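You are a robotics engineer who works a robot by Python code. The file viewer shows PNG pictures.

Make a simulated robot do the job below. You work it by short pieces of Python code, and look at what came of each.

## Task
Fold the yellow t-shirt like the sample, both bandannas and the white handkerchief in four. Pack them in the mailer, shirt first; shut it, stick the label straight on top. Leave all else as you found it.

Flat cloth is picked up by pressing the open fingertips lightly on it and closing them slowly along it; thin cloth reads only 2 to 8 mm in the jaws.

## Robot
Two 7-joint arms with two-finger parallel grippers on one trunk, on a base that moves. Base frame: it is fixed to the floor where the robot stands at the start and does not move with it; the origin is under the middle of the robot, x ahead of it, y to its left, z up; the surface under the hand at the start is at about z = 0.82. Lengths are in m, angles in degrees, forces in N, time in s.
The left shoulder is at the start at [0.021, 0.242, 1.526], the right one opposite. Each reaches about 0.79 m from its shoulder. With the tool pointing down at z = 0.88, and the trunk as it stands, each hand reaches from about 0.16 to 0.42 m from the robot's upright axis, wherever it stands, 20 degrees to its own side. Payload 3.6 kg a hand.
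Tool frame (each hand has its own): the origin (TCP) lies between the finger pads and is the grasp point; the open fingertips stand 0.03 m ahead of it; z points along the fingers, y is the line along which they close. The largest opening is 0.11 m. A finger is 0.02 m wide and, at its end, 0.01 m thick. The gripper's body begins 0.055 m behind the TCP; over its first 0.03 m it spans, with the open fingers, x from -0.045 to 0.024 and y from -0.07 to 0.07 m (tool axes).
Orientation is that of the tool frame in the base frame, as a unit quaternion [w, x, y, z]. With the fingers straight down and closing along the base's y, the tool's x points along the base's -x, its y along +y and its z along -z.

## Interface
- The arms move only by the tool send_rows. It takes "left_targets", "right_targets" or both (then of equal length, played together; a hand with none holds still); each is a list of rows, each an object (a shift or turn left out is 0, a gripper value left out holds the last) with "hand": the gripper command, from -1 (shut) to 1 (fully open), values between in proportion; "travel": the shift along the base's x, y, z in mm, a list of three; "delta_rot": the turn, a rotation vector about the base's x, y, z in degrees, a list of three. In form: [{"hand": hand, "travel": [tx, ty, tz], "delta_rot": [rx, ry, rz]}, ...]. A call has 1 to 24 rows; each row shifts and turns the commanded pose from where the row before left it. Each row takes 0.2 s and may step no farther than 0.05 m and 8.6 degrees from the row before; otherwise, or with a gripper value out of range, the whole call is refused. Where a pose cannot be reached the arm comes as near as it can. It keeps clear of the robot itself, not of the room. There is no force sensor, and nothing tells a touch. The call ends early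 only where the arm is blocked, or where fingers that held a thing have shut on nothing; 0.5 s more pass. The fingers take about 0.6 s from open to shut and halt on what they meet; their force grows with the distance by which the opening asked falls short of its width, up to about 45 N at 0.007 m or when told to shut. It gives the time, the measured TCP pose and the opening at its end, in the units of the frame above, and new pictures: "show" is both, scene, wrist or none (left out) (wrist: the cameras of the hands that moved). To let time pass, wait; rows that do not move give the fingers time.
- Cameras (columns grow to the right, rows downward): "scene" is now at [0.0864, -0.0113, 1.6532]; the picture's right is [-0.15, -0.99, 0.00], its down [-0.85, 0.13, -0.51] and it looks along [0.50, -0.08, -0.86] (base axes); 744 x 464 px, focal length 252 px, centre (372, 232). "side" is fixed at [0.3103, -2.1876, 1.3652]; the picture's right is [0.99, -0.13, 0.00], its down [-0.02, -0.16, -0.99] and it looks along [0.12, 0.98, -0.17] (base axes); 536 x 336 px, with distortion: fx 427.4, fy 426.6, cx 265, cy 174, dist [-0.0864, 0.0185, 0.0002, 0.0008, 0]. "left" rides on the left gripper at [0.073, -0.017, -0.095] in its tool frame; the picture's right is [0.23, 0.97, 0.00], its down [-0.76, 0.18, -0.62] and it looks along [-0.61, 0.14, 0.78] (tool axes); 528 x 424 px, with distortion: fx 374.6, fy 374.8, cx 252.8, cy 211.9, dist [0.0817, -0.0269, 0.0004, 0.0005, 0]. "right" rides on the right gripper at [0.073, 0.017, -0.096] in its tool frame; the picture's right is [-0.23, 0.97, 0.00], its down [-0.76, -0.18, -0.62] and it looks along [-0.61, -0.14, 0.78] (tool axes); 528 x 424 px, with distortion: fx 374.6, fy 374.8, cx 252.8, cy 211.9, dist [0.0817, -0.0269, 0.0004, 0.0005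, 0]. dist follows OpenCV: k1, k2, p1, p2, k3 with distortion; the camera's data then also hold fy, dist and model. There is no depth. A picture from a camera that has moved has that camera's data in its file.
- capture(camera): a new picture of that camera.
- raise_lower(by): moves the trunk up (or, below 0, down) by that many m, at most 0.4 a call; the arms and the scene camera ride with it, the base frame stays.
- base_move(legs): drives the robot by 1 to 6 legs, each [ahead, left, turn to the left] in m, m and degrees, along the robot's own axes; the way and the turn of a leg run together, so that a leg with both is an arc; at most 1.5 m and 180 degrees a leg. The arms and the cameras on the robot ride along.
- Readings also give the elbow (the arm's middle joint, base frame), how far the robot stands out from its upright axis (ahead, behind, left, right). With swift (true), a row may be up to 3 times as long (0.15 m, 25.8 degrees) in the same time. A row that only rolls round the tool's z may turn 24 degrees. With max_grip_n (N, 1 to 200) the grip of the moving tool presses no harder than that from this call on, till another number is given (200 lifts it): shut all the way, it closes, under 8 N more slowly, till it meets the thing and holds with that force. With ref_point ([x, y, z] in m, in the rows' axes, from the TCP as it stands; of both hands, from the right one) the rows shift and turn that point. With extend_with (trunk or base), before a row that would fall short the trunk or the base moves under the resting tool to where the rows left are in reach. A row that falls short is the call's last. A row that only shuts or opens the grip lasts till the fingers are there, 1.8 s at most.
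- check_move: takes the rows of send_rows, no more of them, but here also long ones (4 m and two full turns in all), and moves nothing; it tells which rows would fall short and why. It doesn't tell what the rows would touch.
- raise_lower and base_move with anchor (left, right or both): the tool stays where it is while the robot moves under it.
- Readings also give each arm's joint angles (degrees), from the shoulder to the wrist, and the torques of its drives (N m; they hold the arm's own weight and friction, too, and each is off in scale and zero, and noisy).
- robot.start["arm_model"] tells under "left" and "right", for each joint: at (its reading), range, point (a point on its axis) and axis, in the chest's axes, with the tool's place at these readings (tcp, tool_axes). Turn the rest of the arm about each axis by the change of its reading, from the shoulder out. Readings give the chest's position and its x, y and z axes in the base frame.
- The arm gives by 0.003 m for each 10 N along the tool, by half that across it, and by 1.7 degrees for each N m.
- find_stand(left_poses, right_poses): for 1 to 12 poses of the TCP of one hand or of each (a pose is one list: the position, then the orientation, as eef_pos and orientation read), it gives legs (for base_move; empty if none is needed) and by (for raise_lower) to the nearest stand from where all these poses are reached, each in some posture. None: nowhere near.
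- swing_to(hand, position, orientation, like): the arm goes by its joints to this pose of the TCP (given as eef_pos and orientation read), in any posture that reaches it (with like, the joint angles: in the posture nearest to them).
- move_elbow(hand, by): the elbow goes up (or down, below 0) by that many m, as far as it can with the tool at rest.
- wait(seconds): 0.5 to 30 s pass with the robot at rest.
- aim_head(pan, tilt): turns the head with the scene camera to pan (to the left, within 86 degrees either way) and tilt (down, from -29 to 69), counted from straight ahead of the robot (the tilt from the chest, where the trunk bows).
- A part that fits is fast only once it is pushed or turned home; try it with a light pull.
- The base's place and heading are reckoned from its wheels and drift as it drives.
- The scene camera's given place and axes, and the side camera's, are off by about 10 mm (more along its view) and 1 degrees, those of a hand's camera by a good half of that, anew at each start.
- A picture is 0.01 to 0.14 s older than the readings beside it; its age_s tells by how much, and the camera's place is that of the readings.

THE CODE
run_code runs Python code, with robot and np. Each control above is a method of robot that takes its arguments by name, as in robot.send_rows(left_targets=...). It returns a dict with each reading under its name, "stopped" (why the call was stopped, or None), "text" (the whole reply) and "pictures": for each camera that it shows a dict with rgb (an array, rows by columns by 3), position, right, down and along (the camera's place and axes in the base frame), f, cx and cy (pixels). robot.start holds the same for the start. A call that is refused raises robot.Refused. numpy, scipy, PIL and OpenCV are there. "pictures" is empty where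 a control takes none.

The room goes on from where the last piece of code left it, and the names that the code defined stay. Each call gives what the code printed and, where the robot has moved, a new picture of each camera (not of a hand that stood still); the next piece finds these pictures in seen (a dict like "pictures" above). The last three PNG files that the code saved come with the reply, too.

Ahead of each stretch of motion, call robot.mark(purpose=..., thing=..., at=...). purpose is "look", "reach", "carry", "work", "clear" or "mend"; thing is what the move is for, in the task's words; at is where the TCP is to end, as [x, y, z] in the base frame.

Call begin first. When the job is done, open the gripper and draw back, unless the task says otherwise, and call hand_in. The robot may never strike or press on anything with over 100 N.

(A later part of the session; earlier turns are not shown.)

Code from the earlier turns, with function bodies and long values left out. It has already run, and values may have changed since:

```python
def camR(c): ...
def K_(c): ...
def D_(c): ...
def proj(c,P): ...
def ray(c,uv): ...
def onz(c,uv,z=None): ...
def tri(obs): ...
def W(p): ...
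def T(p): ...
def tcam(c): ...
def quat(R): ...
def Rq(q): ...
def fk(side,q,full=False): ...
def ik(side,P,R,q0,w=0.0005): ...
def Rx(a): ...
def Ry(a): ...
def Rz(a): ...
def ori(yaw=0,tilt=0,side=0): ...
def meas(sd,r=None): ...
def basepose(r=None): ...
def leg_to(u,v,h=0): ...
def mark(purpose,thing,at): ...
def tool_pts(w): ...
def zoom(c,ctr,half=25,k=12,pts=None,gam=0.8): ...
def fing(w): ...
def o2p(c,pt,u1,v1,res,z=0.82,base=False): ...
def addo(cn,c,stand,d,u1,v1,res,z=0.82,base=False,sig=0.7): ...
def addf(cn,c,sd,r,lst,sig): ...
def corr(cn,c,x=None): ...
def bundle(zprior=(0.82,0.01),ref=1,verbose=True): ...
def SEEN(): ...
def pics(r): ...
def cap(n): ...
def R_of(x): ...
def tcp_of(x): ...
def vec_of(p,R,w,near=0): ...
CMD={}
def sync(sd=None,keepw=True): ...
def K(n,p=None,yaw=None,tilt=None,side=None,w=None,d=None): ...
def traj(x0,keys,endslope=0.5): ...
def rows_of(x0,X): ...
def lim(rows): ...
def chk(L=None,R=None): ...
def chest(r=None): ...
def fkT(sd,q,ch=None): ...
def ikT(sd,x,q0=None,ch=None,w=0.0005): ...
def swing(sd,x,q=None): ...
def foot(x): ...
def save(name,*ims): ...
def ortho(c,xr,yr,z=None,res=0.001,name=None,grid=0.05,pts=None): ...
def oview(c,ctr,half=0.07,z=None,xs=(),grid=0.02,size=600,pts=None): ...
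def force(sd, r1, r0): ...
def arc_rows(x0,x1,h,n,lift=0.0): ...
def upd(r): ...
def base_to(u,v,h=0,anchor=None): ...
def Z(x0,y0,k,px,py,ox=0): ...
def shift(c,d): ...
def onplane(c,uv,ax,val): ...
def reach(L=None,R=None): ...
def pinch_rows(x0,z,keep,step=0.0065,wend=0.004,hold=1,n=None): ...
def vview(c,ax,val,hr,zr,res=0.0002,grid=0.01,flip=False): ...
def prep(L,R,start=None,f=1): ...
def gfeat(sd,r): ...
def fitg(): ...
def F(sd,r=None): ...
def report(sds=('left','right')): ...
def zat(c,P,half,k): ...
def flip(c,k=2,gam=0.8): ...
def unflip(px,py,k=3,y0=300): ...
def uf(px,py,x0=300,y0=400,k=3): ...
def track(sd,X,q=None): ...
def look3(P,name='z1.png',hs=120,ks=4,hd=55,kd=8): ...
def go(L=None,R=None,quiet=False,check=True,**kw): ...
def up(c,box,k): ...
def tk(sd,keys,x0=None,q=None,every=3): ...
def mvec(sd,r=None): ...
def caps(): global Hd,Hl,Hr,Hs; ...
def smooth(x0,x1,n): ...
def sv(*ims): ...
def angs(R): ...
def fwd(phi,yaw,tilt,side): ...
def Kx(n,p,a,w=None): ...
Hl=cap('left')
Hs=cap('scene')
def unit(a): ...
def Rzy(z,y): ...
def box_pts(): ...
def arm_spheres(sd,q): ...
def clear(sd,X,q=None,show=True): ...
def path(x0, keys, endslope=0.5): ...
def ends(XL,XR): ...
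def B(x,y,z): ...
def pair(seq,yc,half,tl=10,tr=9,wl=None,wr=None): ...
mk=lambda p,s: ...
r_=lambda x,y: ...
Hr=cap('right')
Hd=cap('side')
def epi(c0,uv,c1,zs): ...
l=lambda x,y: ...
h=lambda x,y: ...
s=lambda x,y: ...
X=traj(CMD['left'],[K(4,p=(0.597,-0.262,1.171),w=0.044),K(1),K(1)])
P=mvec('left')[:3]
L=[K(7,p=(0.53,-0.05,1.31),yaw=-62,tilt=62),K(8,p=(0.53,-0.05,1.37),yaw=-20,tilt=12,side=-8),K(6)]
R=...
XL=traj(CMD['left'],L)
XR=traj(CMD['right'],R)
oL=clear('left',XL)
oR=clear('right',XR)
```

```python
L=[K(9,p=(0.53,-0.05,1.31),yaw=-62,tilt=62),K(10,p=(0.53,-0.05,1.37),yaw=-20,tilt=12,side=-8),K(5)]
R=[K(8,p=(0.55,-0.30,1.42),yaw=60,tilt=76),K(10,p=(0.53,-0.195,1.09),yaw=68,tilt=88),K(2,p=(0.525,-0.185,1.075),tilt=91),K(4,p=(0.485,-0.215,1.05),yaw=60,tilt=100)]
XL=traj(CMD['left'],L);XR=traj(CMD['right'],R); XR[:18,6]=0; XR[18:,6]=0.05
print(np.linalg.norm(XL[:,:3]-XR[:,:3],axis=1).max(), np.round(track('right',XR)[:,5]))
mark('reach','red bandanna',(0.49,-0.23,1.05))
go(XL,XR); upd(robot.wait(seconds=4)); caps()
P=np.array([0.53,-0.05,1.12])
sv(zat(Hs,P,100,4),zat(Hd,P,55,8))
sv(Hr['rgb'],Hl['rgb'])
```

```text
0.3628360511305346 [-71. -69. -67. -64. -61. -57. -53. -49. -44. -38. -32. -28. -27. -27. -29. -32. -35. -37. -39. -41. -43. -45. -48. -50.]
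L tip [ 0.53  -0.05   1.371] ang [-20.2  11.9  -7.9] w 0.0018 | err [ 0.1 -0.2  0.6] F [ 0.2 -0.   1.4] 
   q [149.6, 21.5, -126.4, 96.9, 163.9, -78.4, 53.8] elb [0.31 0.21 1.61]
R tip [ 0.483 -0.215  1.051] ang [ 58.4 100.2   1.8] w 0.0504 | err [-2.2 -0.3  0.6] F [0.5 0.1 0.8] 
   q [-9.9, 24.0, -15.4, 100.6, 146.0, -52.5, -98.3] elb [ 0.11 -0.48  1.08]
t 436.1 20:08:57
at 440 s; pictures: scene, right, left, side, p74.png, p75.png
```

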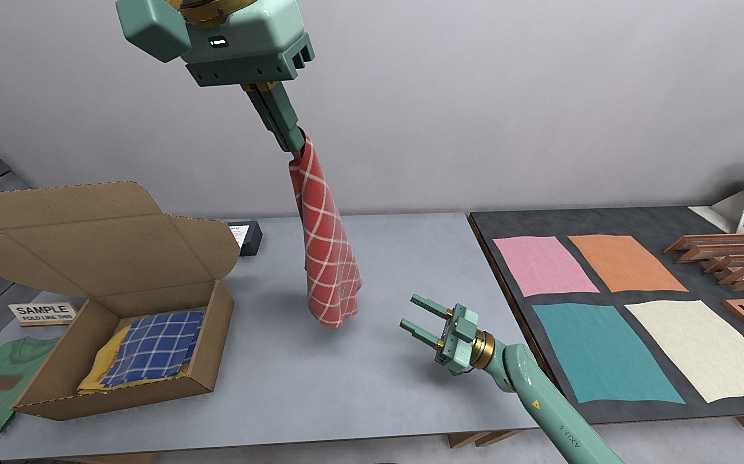

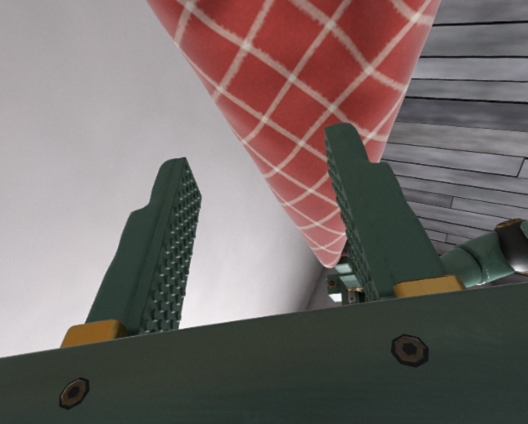

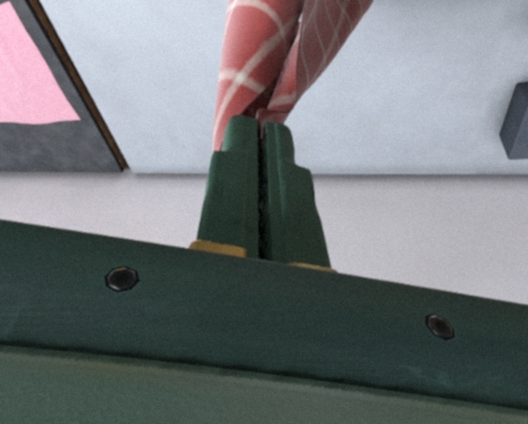

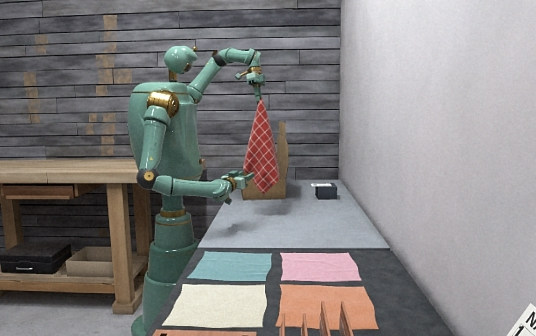

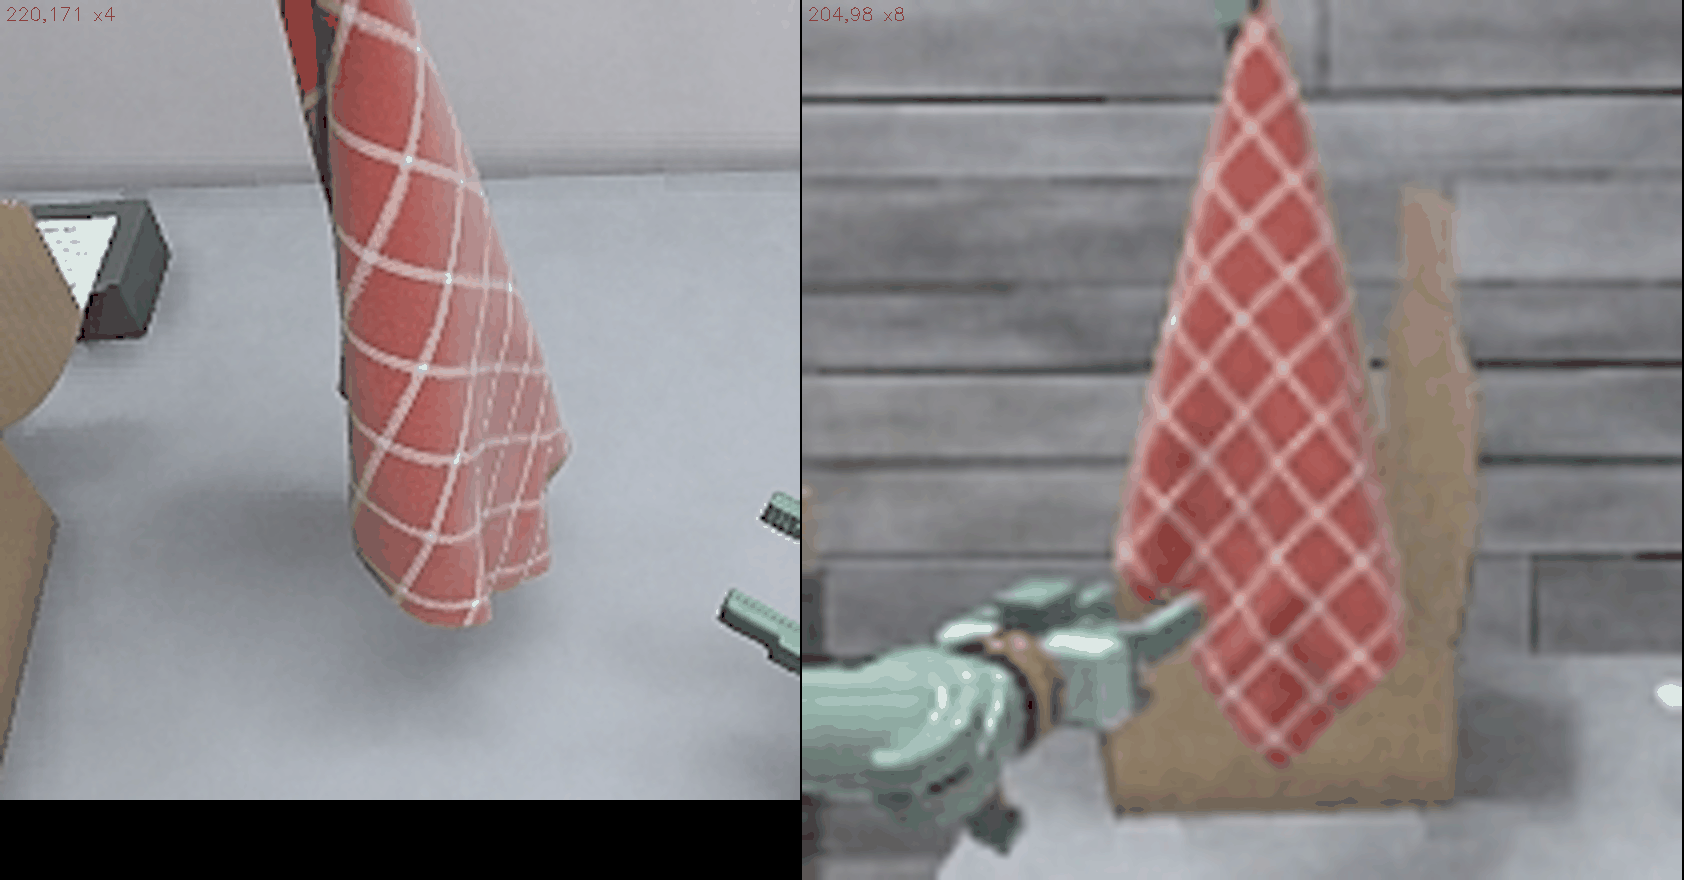

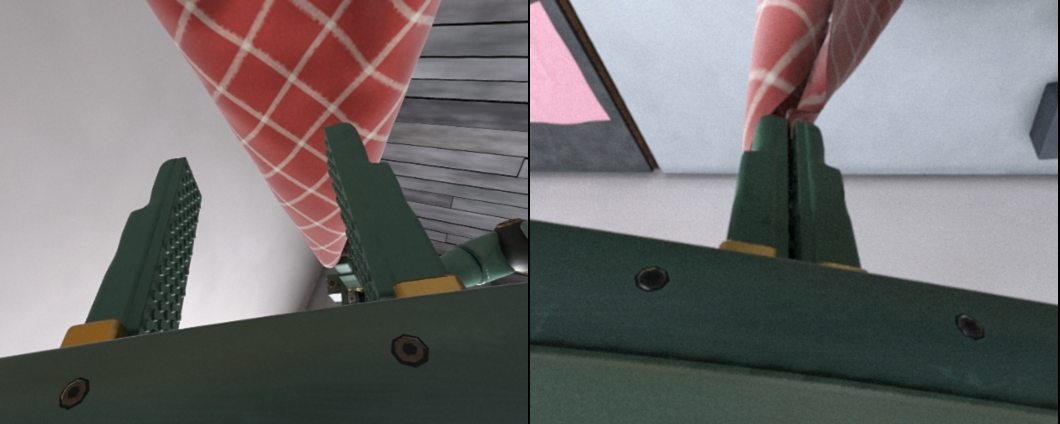

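```python
caps()
report()
from PIL import Image
sv(Hs['rgb'],Hd['rgb'])
sv(Hl['rgb'],Hr['rgb'])
import inspect
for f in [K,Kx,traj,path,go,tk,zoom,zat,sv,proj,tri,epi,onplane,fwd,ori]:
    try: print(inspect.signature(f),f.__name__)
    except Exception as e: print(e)
```

```text
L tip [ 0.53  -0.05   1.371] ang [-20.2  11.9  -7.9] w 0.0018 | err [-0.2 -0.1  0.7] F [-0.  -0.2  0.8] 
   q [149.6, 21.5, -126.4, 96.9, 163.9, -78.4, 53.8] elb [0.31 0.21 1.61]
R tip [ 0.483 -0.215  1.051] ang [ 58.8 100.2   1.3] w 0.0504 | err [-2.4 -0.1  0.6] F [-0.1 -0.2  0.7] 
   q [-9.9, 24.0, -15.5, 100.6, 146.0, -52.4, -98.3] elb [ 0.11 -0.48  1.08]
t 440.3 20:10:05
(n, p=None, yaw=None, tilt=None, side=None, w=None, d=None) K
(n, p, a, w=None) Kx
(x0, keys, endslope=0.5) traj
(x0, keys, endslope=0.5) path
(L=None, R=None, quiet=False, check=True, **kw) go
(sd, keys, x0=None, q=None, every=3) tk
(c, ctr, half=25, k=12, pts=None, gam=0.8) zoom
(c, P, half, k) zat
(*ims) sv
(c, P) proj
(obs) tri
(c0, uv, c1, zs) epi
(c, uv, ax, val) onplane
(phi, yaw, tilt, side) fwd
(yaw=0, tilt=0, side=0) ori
at 440 s; pictures: p76.png, p77.png
```

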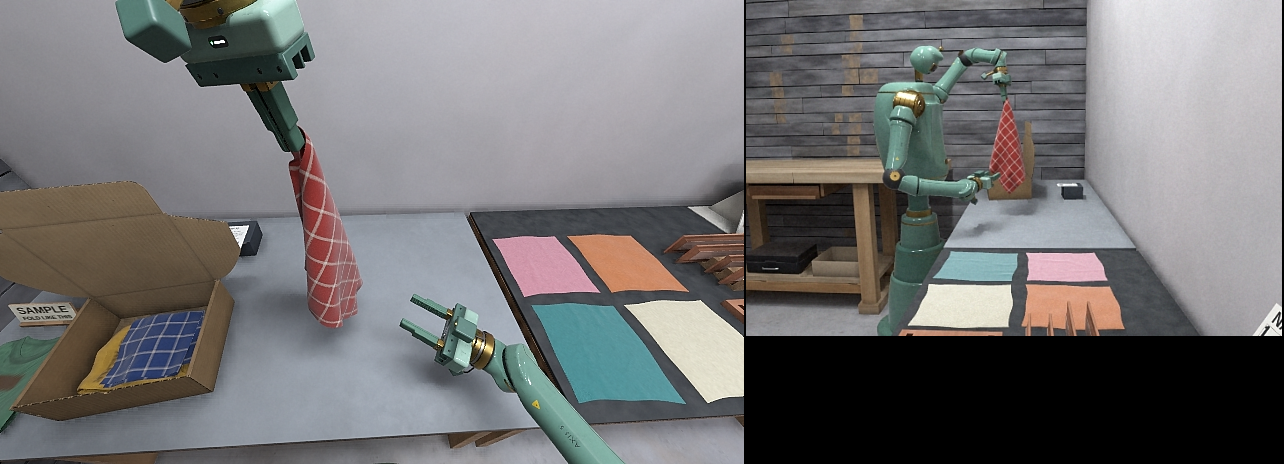

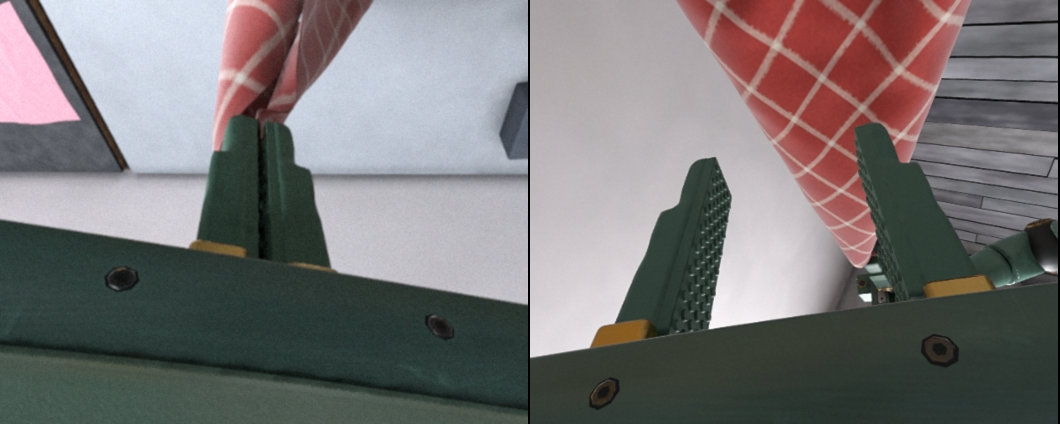

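```python
import cv2
def crop(c,x0,y0,x1,y1,k,gam=0.8):
    im=c['rgb'][y0:y1,x0:x1]
    im=cv2.resize(im,None,fx=k,fy=k,interpolation=cv2.INTER_CUBIC)
    return (255*(im/255.)**gam).astype(np.uint8)
sv(crop(Hs,270,120,380,340,4),crop(Hd,230,85,295,200,8),crop(Hl,190,0,390,160,4))
print(Hs['position'],Hd['position'],Hl['position'],Hr['position'])
```

```text
[ 0.23  -0.132  1.514] [ 0.647 -2.122  1.368] [ 0.443 -0.015  1.483] [ 0.417 -0.301  0.958]
at 440 s; pictures: p78.png
```

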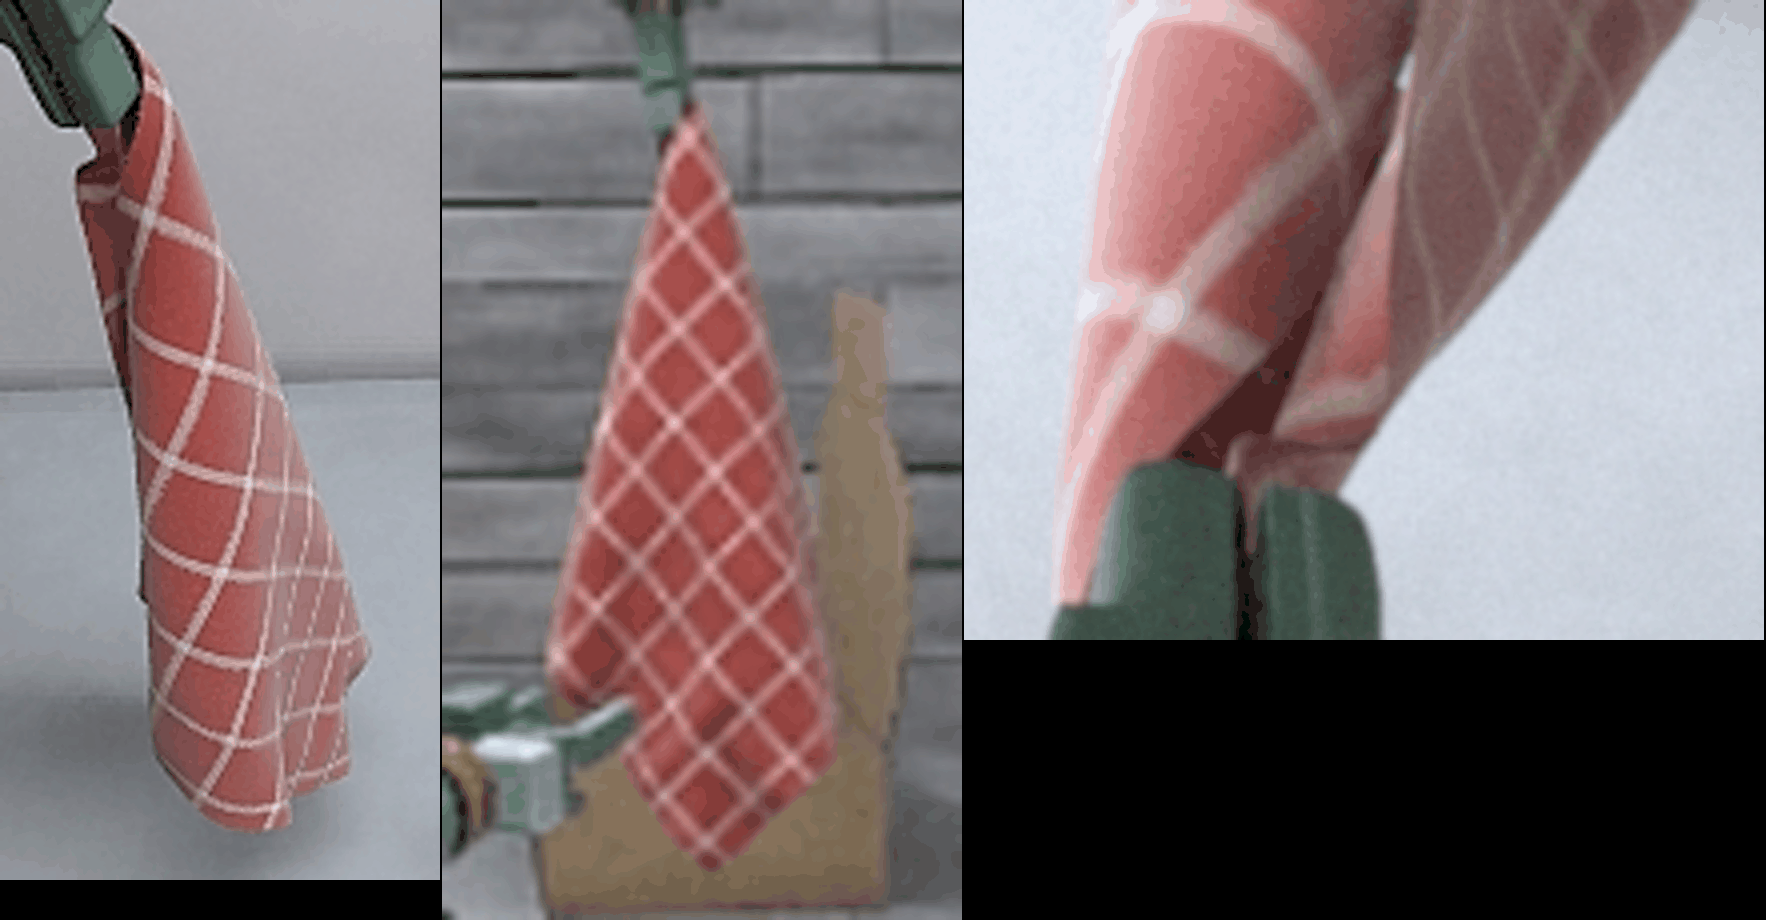

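```python
print(robot.start['arm_model']['left']['range'])
for tgt in [dict(yaw=50,tilt=12,side=-8),dict(yaw=50,tilt=0,side=-14),dict(yaw=50,tilt=-3,side=-14)]:
    X,o=tk('left',[K(14,**tgt)],every=5)
print(R_of(CMD['left']))
```

```text
[[-66.0, 170.0], [-23.0, 147.0], [-147.0, 147.0], [2.0, 144.0], [-164.0, 164.0], [-164.0, 164.0], [-172.0, 172.0]]
l [ 0.53 -0.05  1.37] [ 3. 12. -8.] q [ 155.   17. -131.   99.  163.  -74.   75.] err [0. 0.] elb [0.29 0.19 1.63] wr [ 0.48 -0.02  1.58]
l [ 0.53 -0.05  1.37] [33. 12. -8.] q [ 157.   11. -133.   98.  163.  -76.  108.] err [0. 0.] elb [0.28 0.16 1.64] wr [ 0.48 -0.05  1.58]
l [ 0.53 -0.05  1.37] [50. 12. -8.] q [ 156.    9. -132.   96.  163.  -82.  128.] err [0. 0.] elb [0.29 0.15 1.64] wr [ 0.48 -0.07  1.58]
l [ 0.53 -0.05  1.37] [  3.   8. -10.] q [ 149.   21. -125.   96.  163.  -81.   79.] err [0. 0.] elb [0.31 0.21 1.61] wr [ 0.5  -0.01  1.58]
l [ 0.53 -0.05  1.37] [ 33.   3. -13.] q [ 150.   20. -127.   97.  163.  -79.  109.] err [0. 0.] elb [0.31 0.2  1.61] wr [ 0.49 -0.02  1.58]
l [ 0.53 -0.05  1.37] [ 50.   0. -14.] q [ 152.   19. -129.   98.  163.  -76.  124.] err [0. 0.] elb [0.3  0.2  1.62] wr [ 0.49 -0.02  1.58]
l [ 0.53 -0.05  1.37] [  3.   7. -10.] q [ 147.   21. -124.   95.  163.  -83.   80.] err [0. 0.] elb [0.32 0.21 1.6 ] wr [ 0.5  -0.01  1.59]
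l [ 0.53 -0.05  1.37] [ 33.   1. -13.] q [ 147.   22. -123.   95.  163.  -83.  111.] err [0. 0.] elb [0.32 0.21 1.6 ] wr [ 0.5  -0.01  1.58]
l [ 0.53 -0.05  1.37] [ 50.  -3. -14.] q [ 149.   22. -126.   97.  163.  -78.  126.] err [0. 0.] elb [0.31 0.21 1.61] wr [ 0.5  -0.01  1.58]
[[-0.919  0.366  0.146]
 [ 0.335  0.921 -0.201]
 [-0.208 -0.136 -0.969]]
at 440 s; pictures: none, as the robot has not moved
```

```python
mark('work','red bandanna',(0.53,-0.05,1.37))
X=smooth(CMD['left'],np.array([0.53,-0.05,1.37,52,-1,-14,0.0]),12)
go(L=X)
upd(robot.wait(seconds=3))
caps()
sv(crop(Hs,270,120,390,340,4),crop(Hd,230,85,295,200,8),cv2.resize(Hr['rgb'],None,fx=1.5,fy=1.5))
```

```text
stretched 12 -> 17
L tip [ 0.53  -0.05   1.371] ang [ 51.7  -0.9 -14. ] w 0.0018 | err [-0.2 -0.1  1.2] F [-0.   0.4  0.1] 
   q [142.0, 25.1, -114.2, 97.8, 154.5, -87.1, 139.2] elb [0.33 0.23 1.58]
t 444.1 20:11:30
at 448 s; pictures: scene, left, side, p79.png
```

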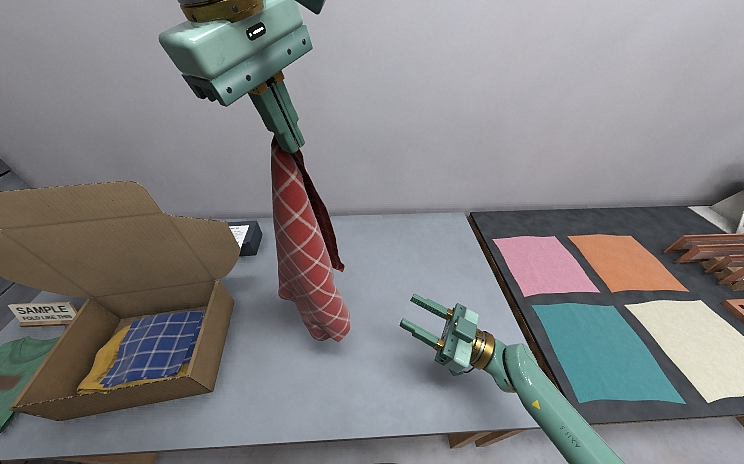

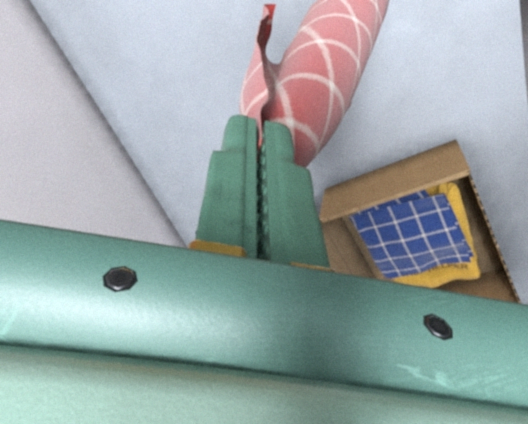

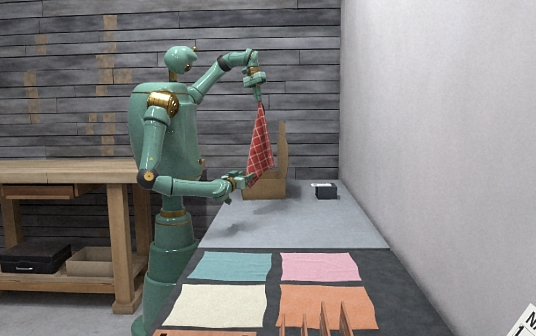

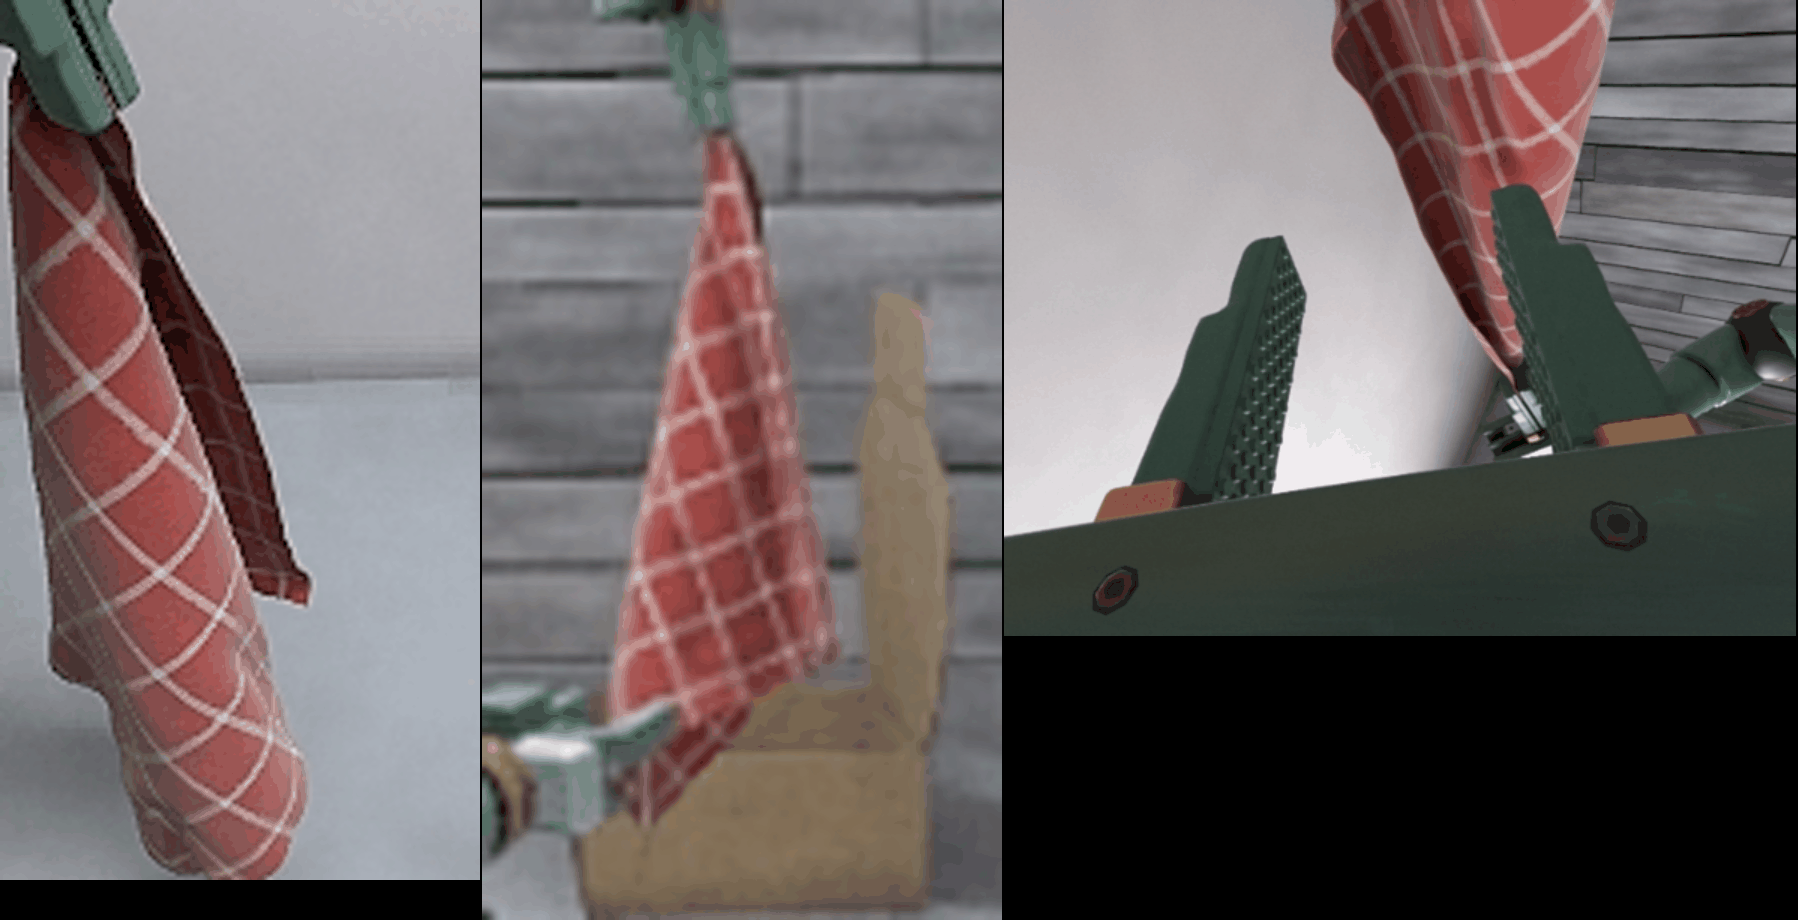

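```python
upd(robot.wait(seconds=2))
caps()
sv(zoom(Hs,(338,258),25,12,gam=0.6),zoom(Hd,(268,160),25,12),zoom(Hl,(265,40),50,6))
sv(cv2.resize(Hr['rgb'],None,fx=1.5,fy=1.5),crop(Hs,270,120,390,350,4))
```

```text
at 451 s; pictures: scene, side, p80.png, p81.png
```

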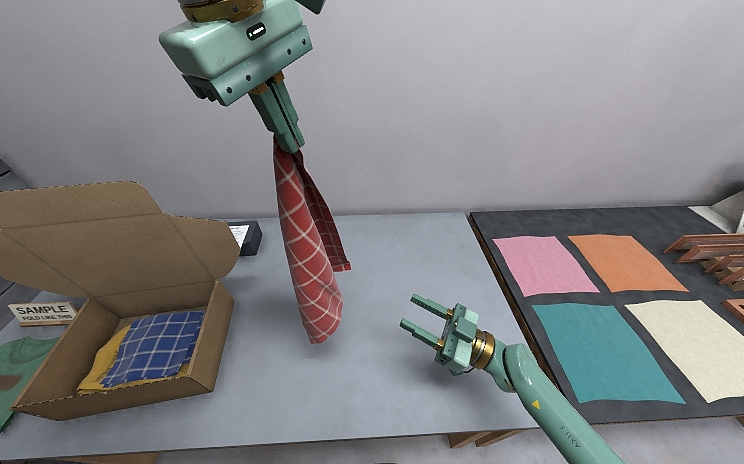

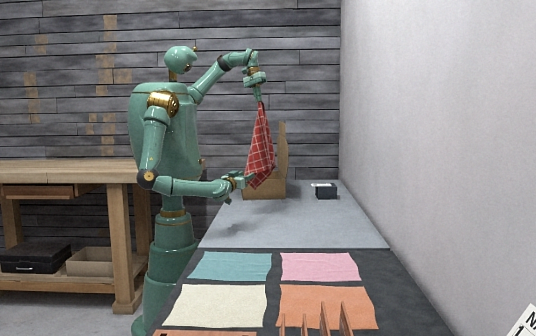

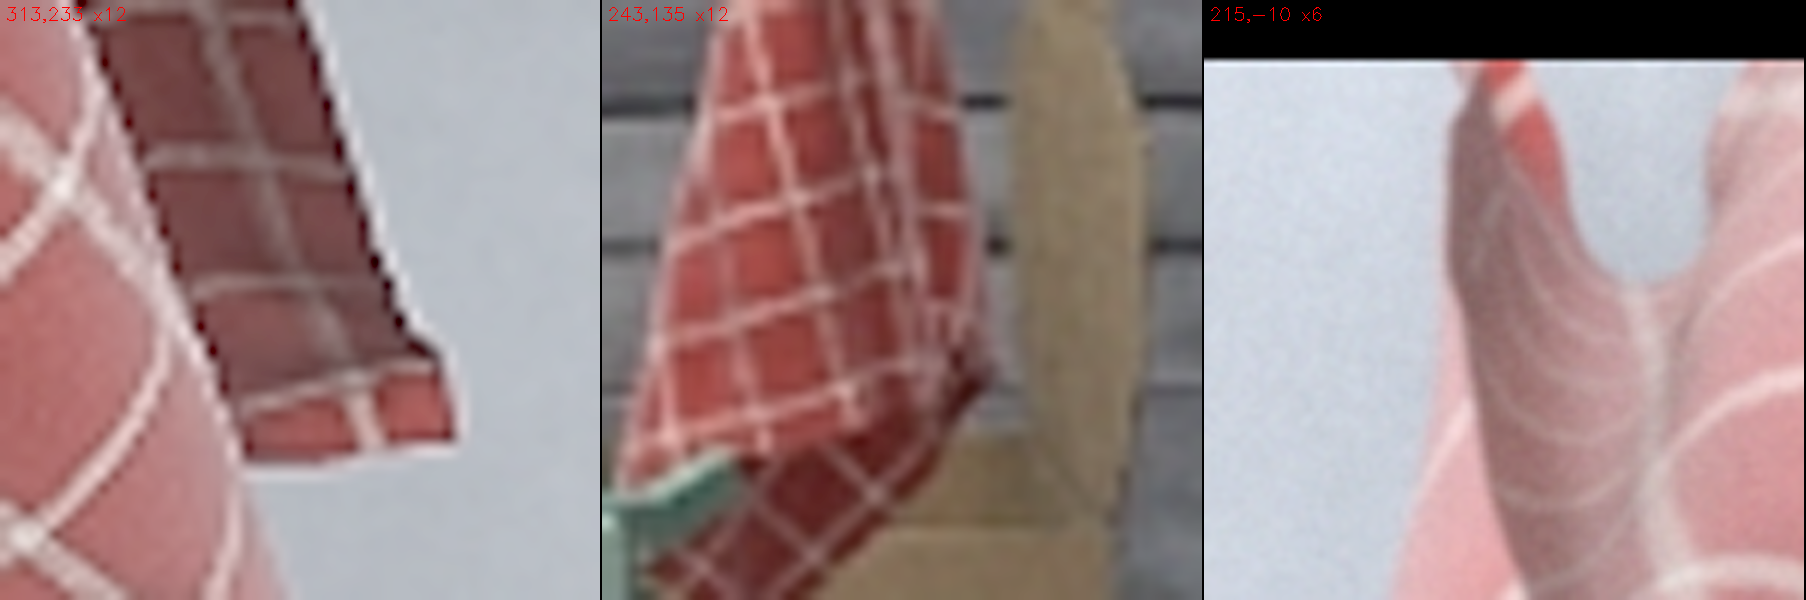

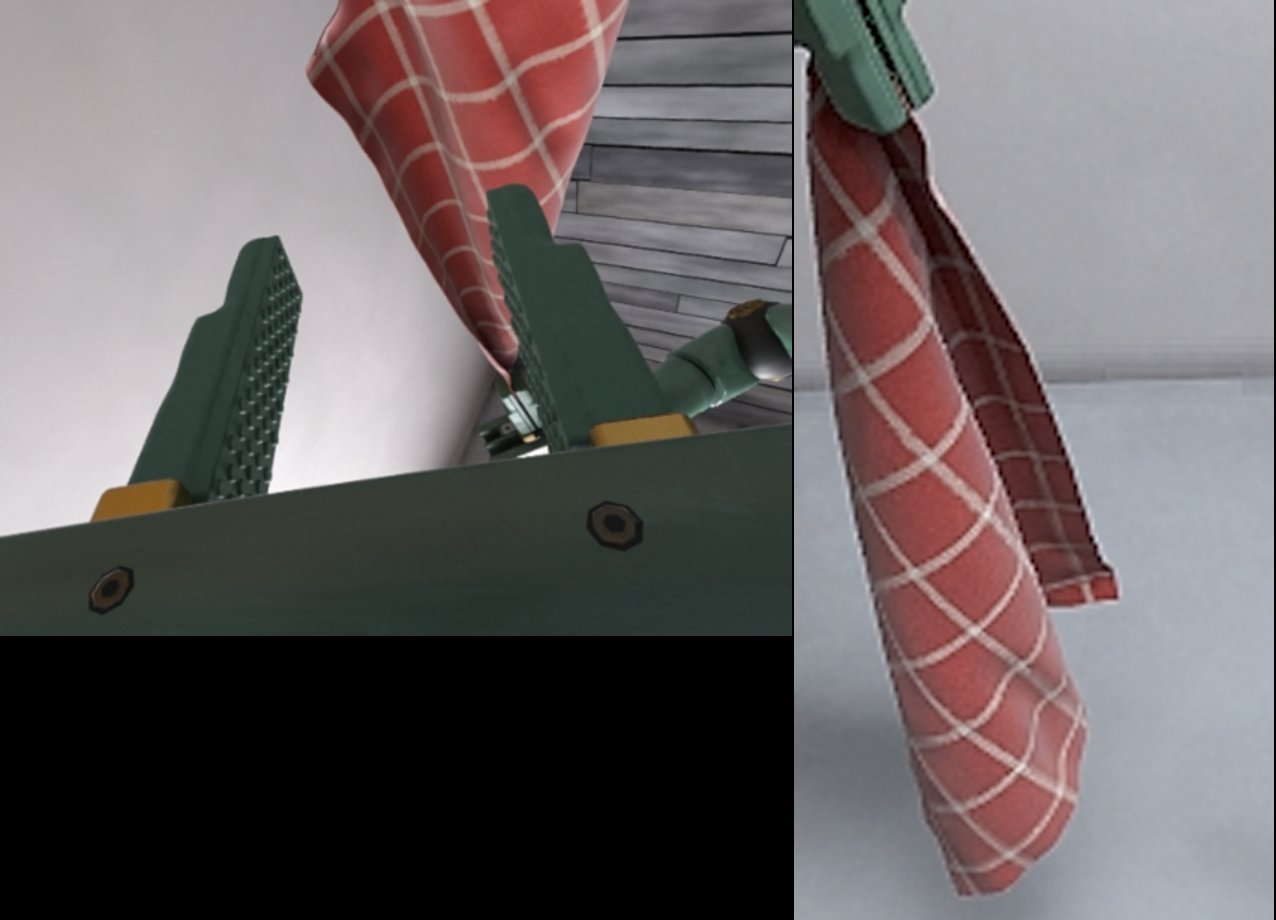

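```python
upd(robot.wait(seconds=4))
caps()
sv(zoom(Hs,(338,258),25,12,gam=0.6),zoom(Hd,(268,160),25,12),zoom(Hr,(230,50),60,5))
sv(zoom(Hl,(290,60),70,4),crop(Hs,270,120,390,350,4),crop(Hd,230,85,295,200,8))
```

```text
at 456 s; pictures: scene, side, p82.png, p83.png
```

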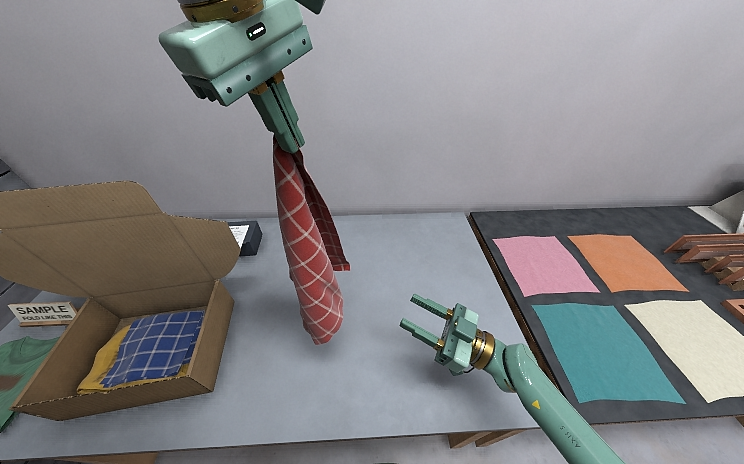

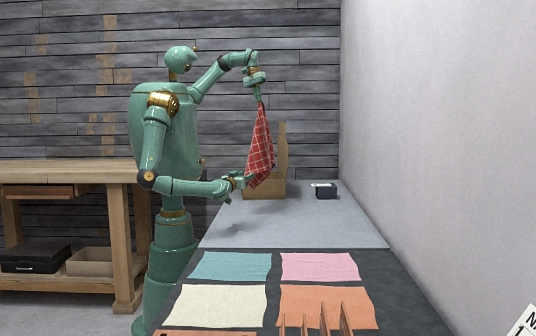

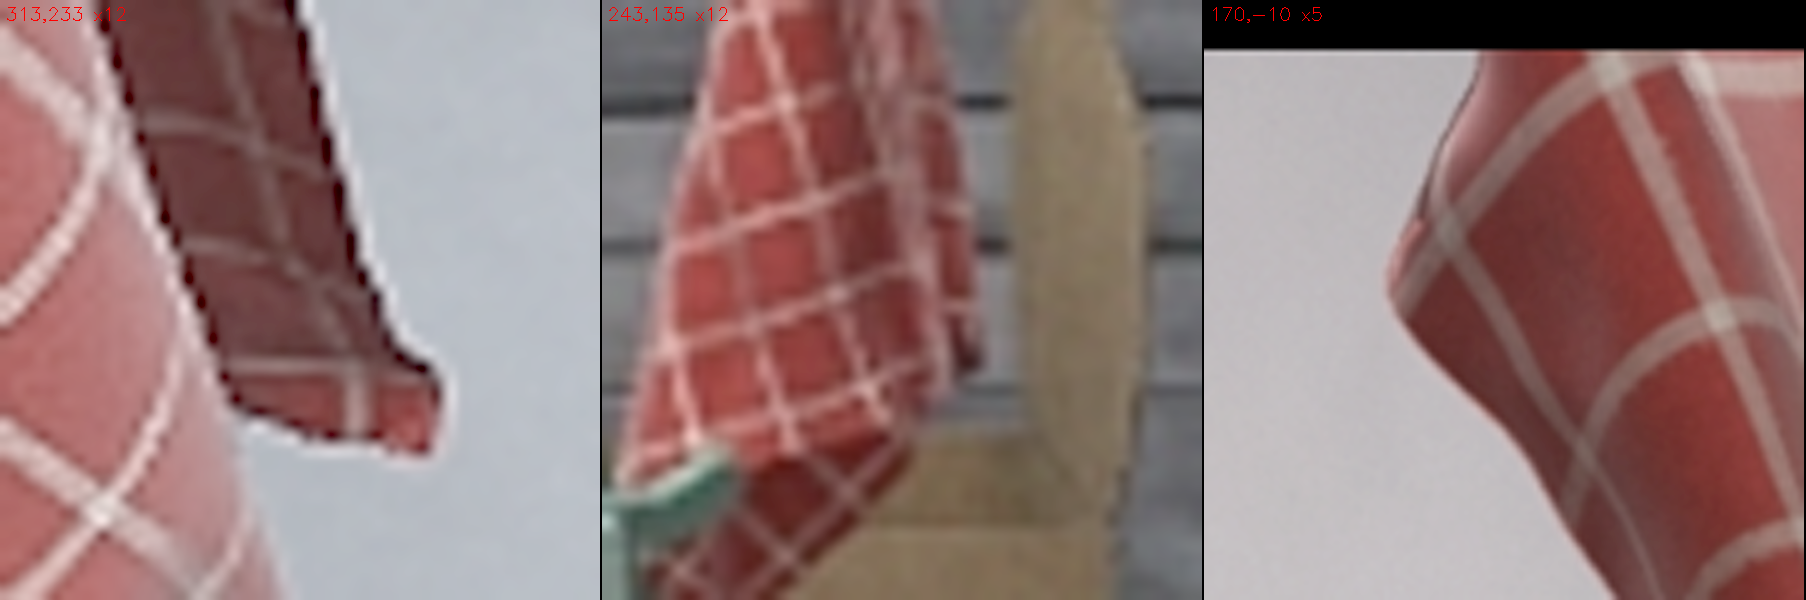

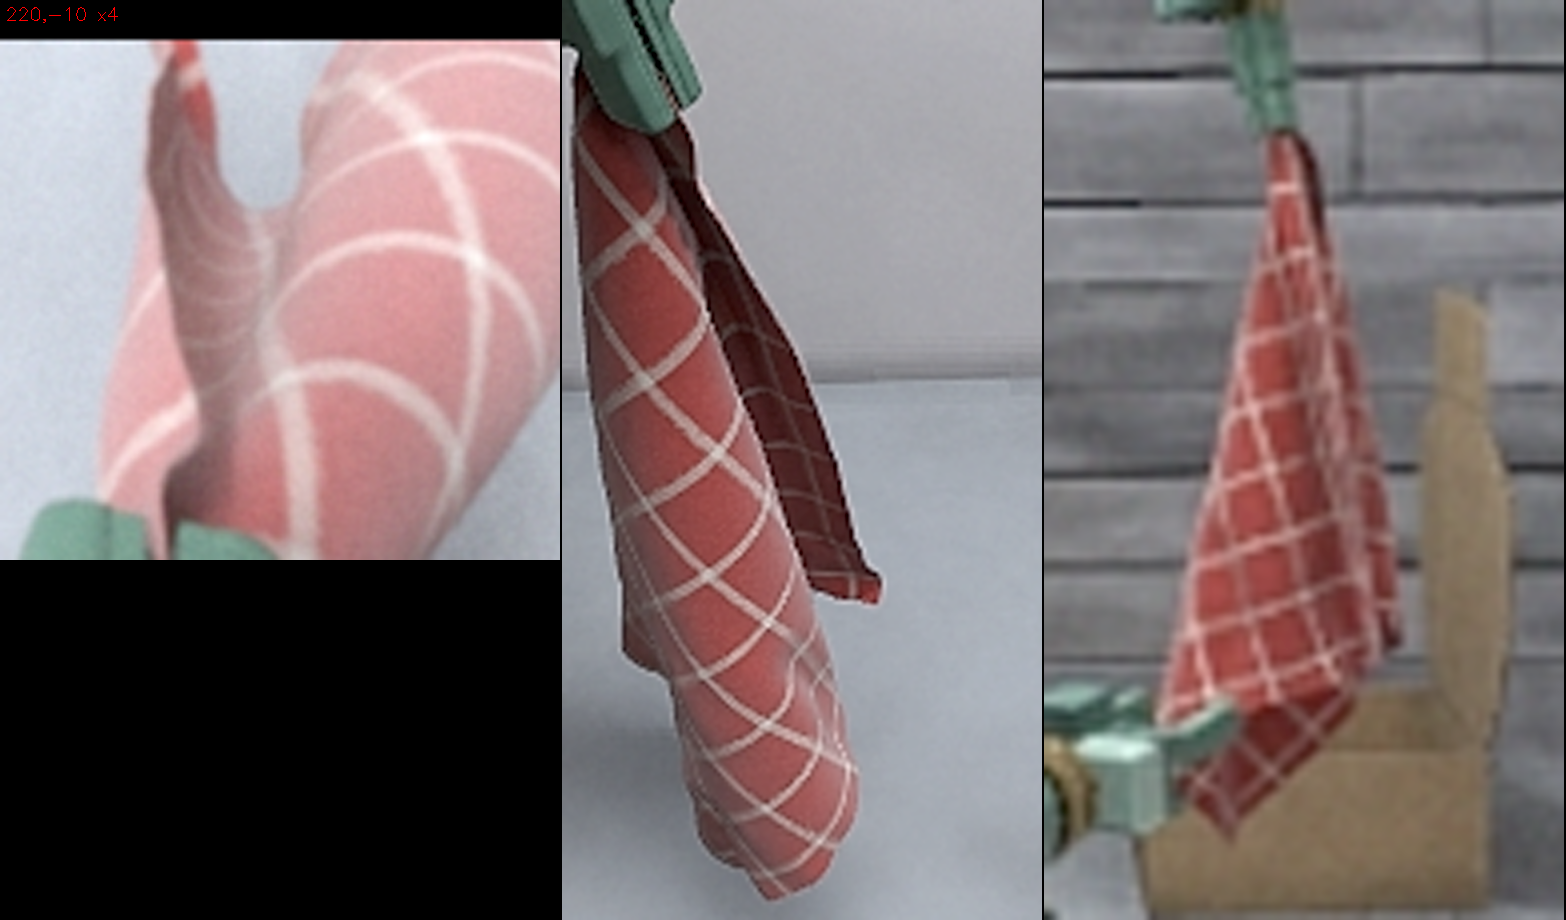

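```python
obs={'corner':((348.3,270.4),(212.7,33.9)),'kink':((349.2,264.0),(206.3,47.5)),'x1':((342.1,263.5),(217.7,36.5)),'x2':((337.1,254.8),(245.7,79.5)),'xb':((330.4,262.9),(250.7,2.5))}
PP={}
for k_,(a,b) in obs.items():
    p,e=tri([(Hs,a),(Hr,b)]); PP[k_]=p
    print(k_,np.round(p,4),e,'side',np.round(proj(Hd,p)[0],1),'left',np.round(proj(Hl,p)[0],1),'dist',np.round(np.linalg.norm(p-CMD['left'][:3]),3))
```

```text
corner [ 0.577 -0.1    1.059] [array([ 0.2, -0.2]), array([ 0.7, -0.7])] side [268.5 166.7] left [267.7 -13.8] dist 0.319
kink [ 0.586 -0.102  1.068] [array([-0.3,  0.3]), array([-0.8,  0.9])] side [270.4 164.7] left [256.9 -10.1] dist 0.311
x1 [ 0.587 -0.085  1.069] [array([-0.4,  0.4]), array([-1.2,  1.3])] side [270.7 164. ] left [262.1   7.6] dist 0.308
x2 [ 0.58  -0.077  1.107] [array([-0.7,  0.7]), array([-1.9,  1.9])] side [269.1 156. ] left [263.5  18.3] dist 0.269
xb [ 0.583 -0.054  1.067] [array([-2.7,  3.6]), array([-9.9, 10.4])] side [270.1 163.6] left [277.3  36.7] dist 0.308
at 456 s; pictures: none, as the robot has not moved
```

```python
for yaw,tilt in [(90,108),(82,108),(75,108),(80,100)]:
    R_=ori(yaw,tilt,0); zt=R_[:,2]; g=np.array([0.584,-0.080,1.080])
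    print(yaw,tilt)
    X,o=tk('right',[K(6,p=g-0.07*zt,yaw=yaw,tilt=tilt,side=0,w=0.045),K(3,p=g)],every=3)
```

```text
90 108
r [ 0.541 -0.188  1.053] [ 77. 104.   0.] q [ 14.  21. -24.  75. 158. -77. -89.] err [0. 0.] elb [ 0.22 -0.46  1.08] wr [ 0.49 -0.4   1.  ]
r [ 0.584 -0.147  1.058] [ 90. 108.   0.] q [  35.    7.  -23.   40.  163. -106.  -79.] err [0. 0.] elb [ 0.33 -0.39  1.12] wr [ 0.58 -0.36  0.99]
r [ 0.584 -0.08   1.08 ] [ 90. 108.   0.] q [ 34.   2. -25.  46. 156. -95. -81.] err [0. 0.] elb [ 0.32 -0.36  1.11] wr [ 0.58 -0.29  1.01]
82 108
r [ 0.532 -0.188  1.053] [ 72. 104.   0.] q [  9.  21. -22.  81. 155. -70. -92.] err [0. 0.] elb [ 0.2  -0.46  1.07] wr [ 0.47 -0.39  1.  ]
r [ 0.575 -0.146  1.058] [ 82. 108.   0.] q [ 26.  12. -28.  57. 162. -87. -88.] err [0. 0.] elb [ 0.28 -0.42  1.09] wr [ 0.55 -0.35  0.99]
r [ 0.584 -0.08   1.08 ] [ 82. 108.   0.] q [ 28.   6. -30.  58. 156. -78. -90.] err [0. 0.] elb [ 0.29 -0.38  1.1 ] wr [ 0.55 -0.29  1.01]
75 108
r [ 0.525 -0.187  1.053] [ 68. 104.   0.] q [  5.  20. -21.  85. 152. -65. -95.] err [0. 0.] elb [ 0.18 -0.46  1.07] wr [ 0.45 -0.39  1.  ]
r [ 0.567 -0.144  1.058] [ 75. 108.   0.] q [ 18.  13. -25.  67. 157. -75. -93.] err [0. 0.] elb [ 0.25 -0.42  1.08] wr [ 0.51 -0.35  0.99]
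r [ 0.584 -0.08   1.08 ] [ 75. 108.   0.] q [ 22.   6. -28.  66. 151. -68. -94.] err [0. 0.] elb [ 0.27 -0.38  1.08] wr [ 0.53 -0.28  1.01]
80 100
r [ 0.53  -0.189  1.057] [ 71. 100.   0.] q [  7.  24. -23.  87. 149. -62. -89.] err [0. 0.] elb [ 0.19 -0.48  1.08] wr [ 0.46 -0.39  1.02]
r [ 0.572 -0.148  1.068] [ 80. 100.   0.] q [ 23.  19. -30.  72. 152. -72. -84.] err [0. 0.] elb [ 0.27 -0.45  1.09] wr [ 0.53 -0.36  1.03]
r [ 0.584 -0.08   1.08 ] [ 80. 100.   0.] q [ 26.  11. -33.  69. 145. -65. -85.] err [0. 0.] elb [ 0.29 -0.41  1.09] wr [ 0.55 -0.29  1.04]
at 456 s; pictures: none, as the robot has not moved
```

```python
R_=ori(84,108,0); zt=R_[:,2]; g=np.array([0.584,-0.083,1.078])
mark('reach','red bandanna corner',g)
X=traj(CMD['right'],[K(6,p=g-0.065*zt,yaw=82,tilt=107,side=0,w=0.048),K(4,p=g,yaw=84,tilt=108)])
go(R=X)
caps()
sv(zoom(Hs,(345,262),30,10,gam=0.6),cv2.resize(Hr['rgb'],None,fx=1.6,fy=1.6),zoom(Hd,(268,160),25,10))
```

```text
R tip [ 0.582 -0.083  1.079] ang [ 84.  108.2  -0.3] w 0.0472 | err [-1.8  0.4  0.9] F [-0.3  0.1  1.2] 
   q [25.9, -0.5, -15.6, 56.3, 144.3, -89.1, -80.4] elb [ 0.29 -0.35  1.09]
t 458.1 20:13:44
at 458 s; pictures: scene, right, side, p84.png
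```

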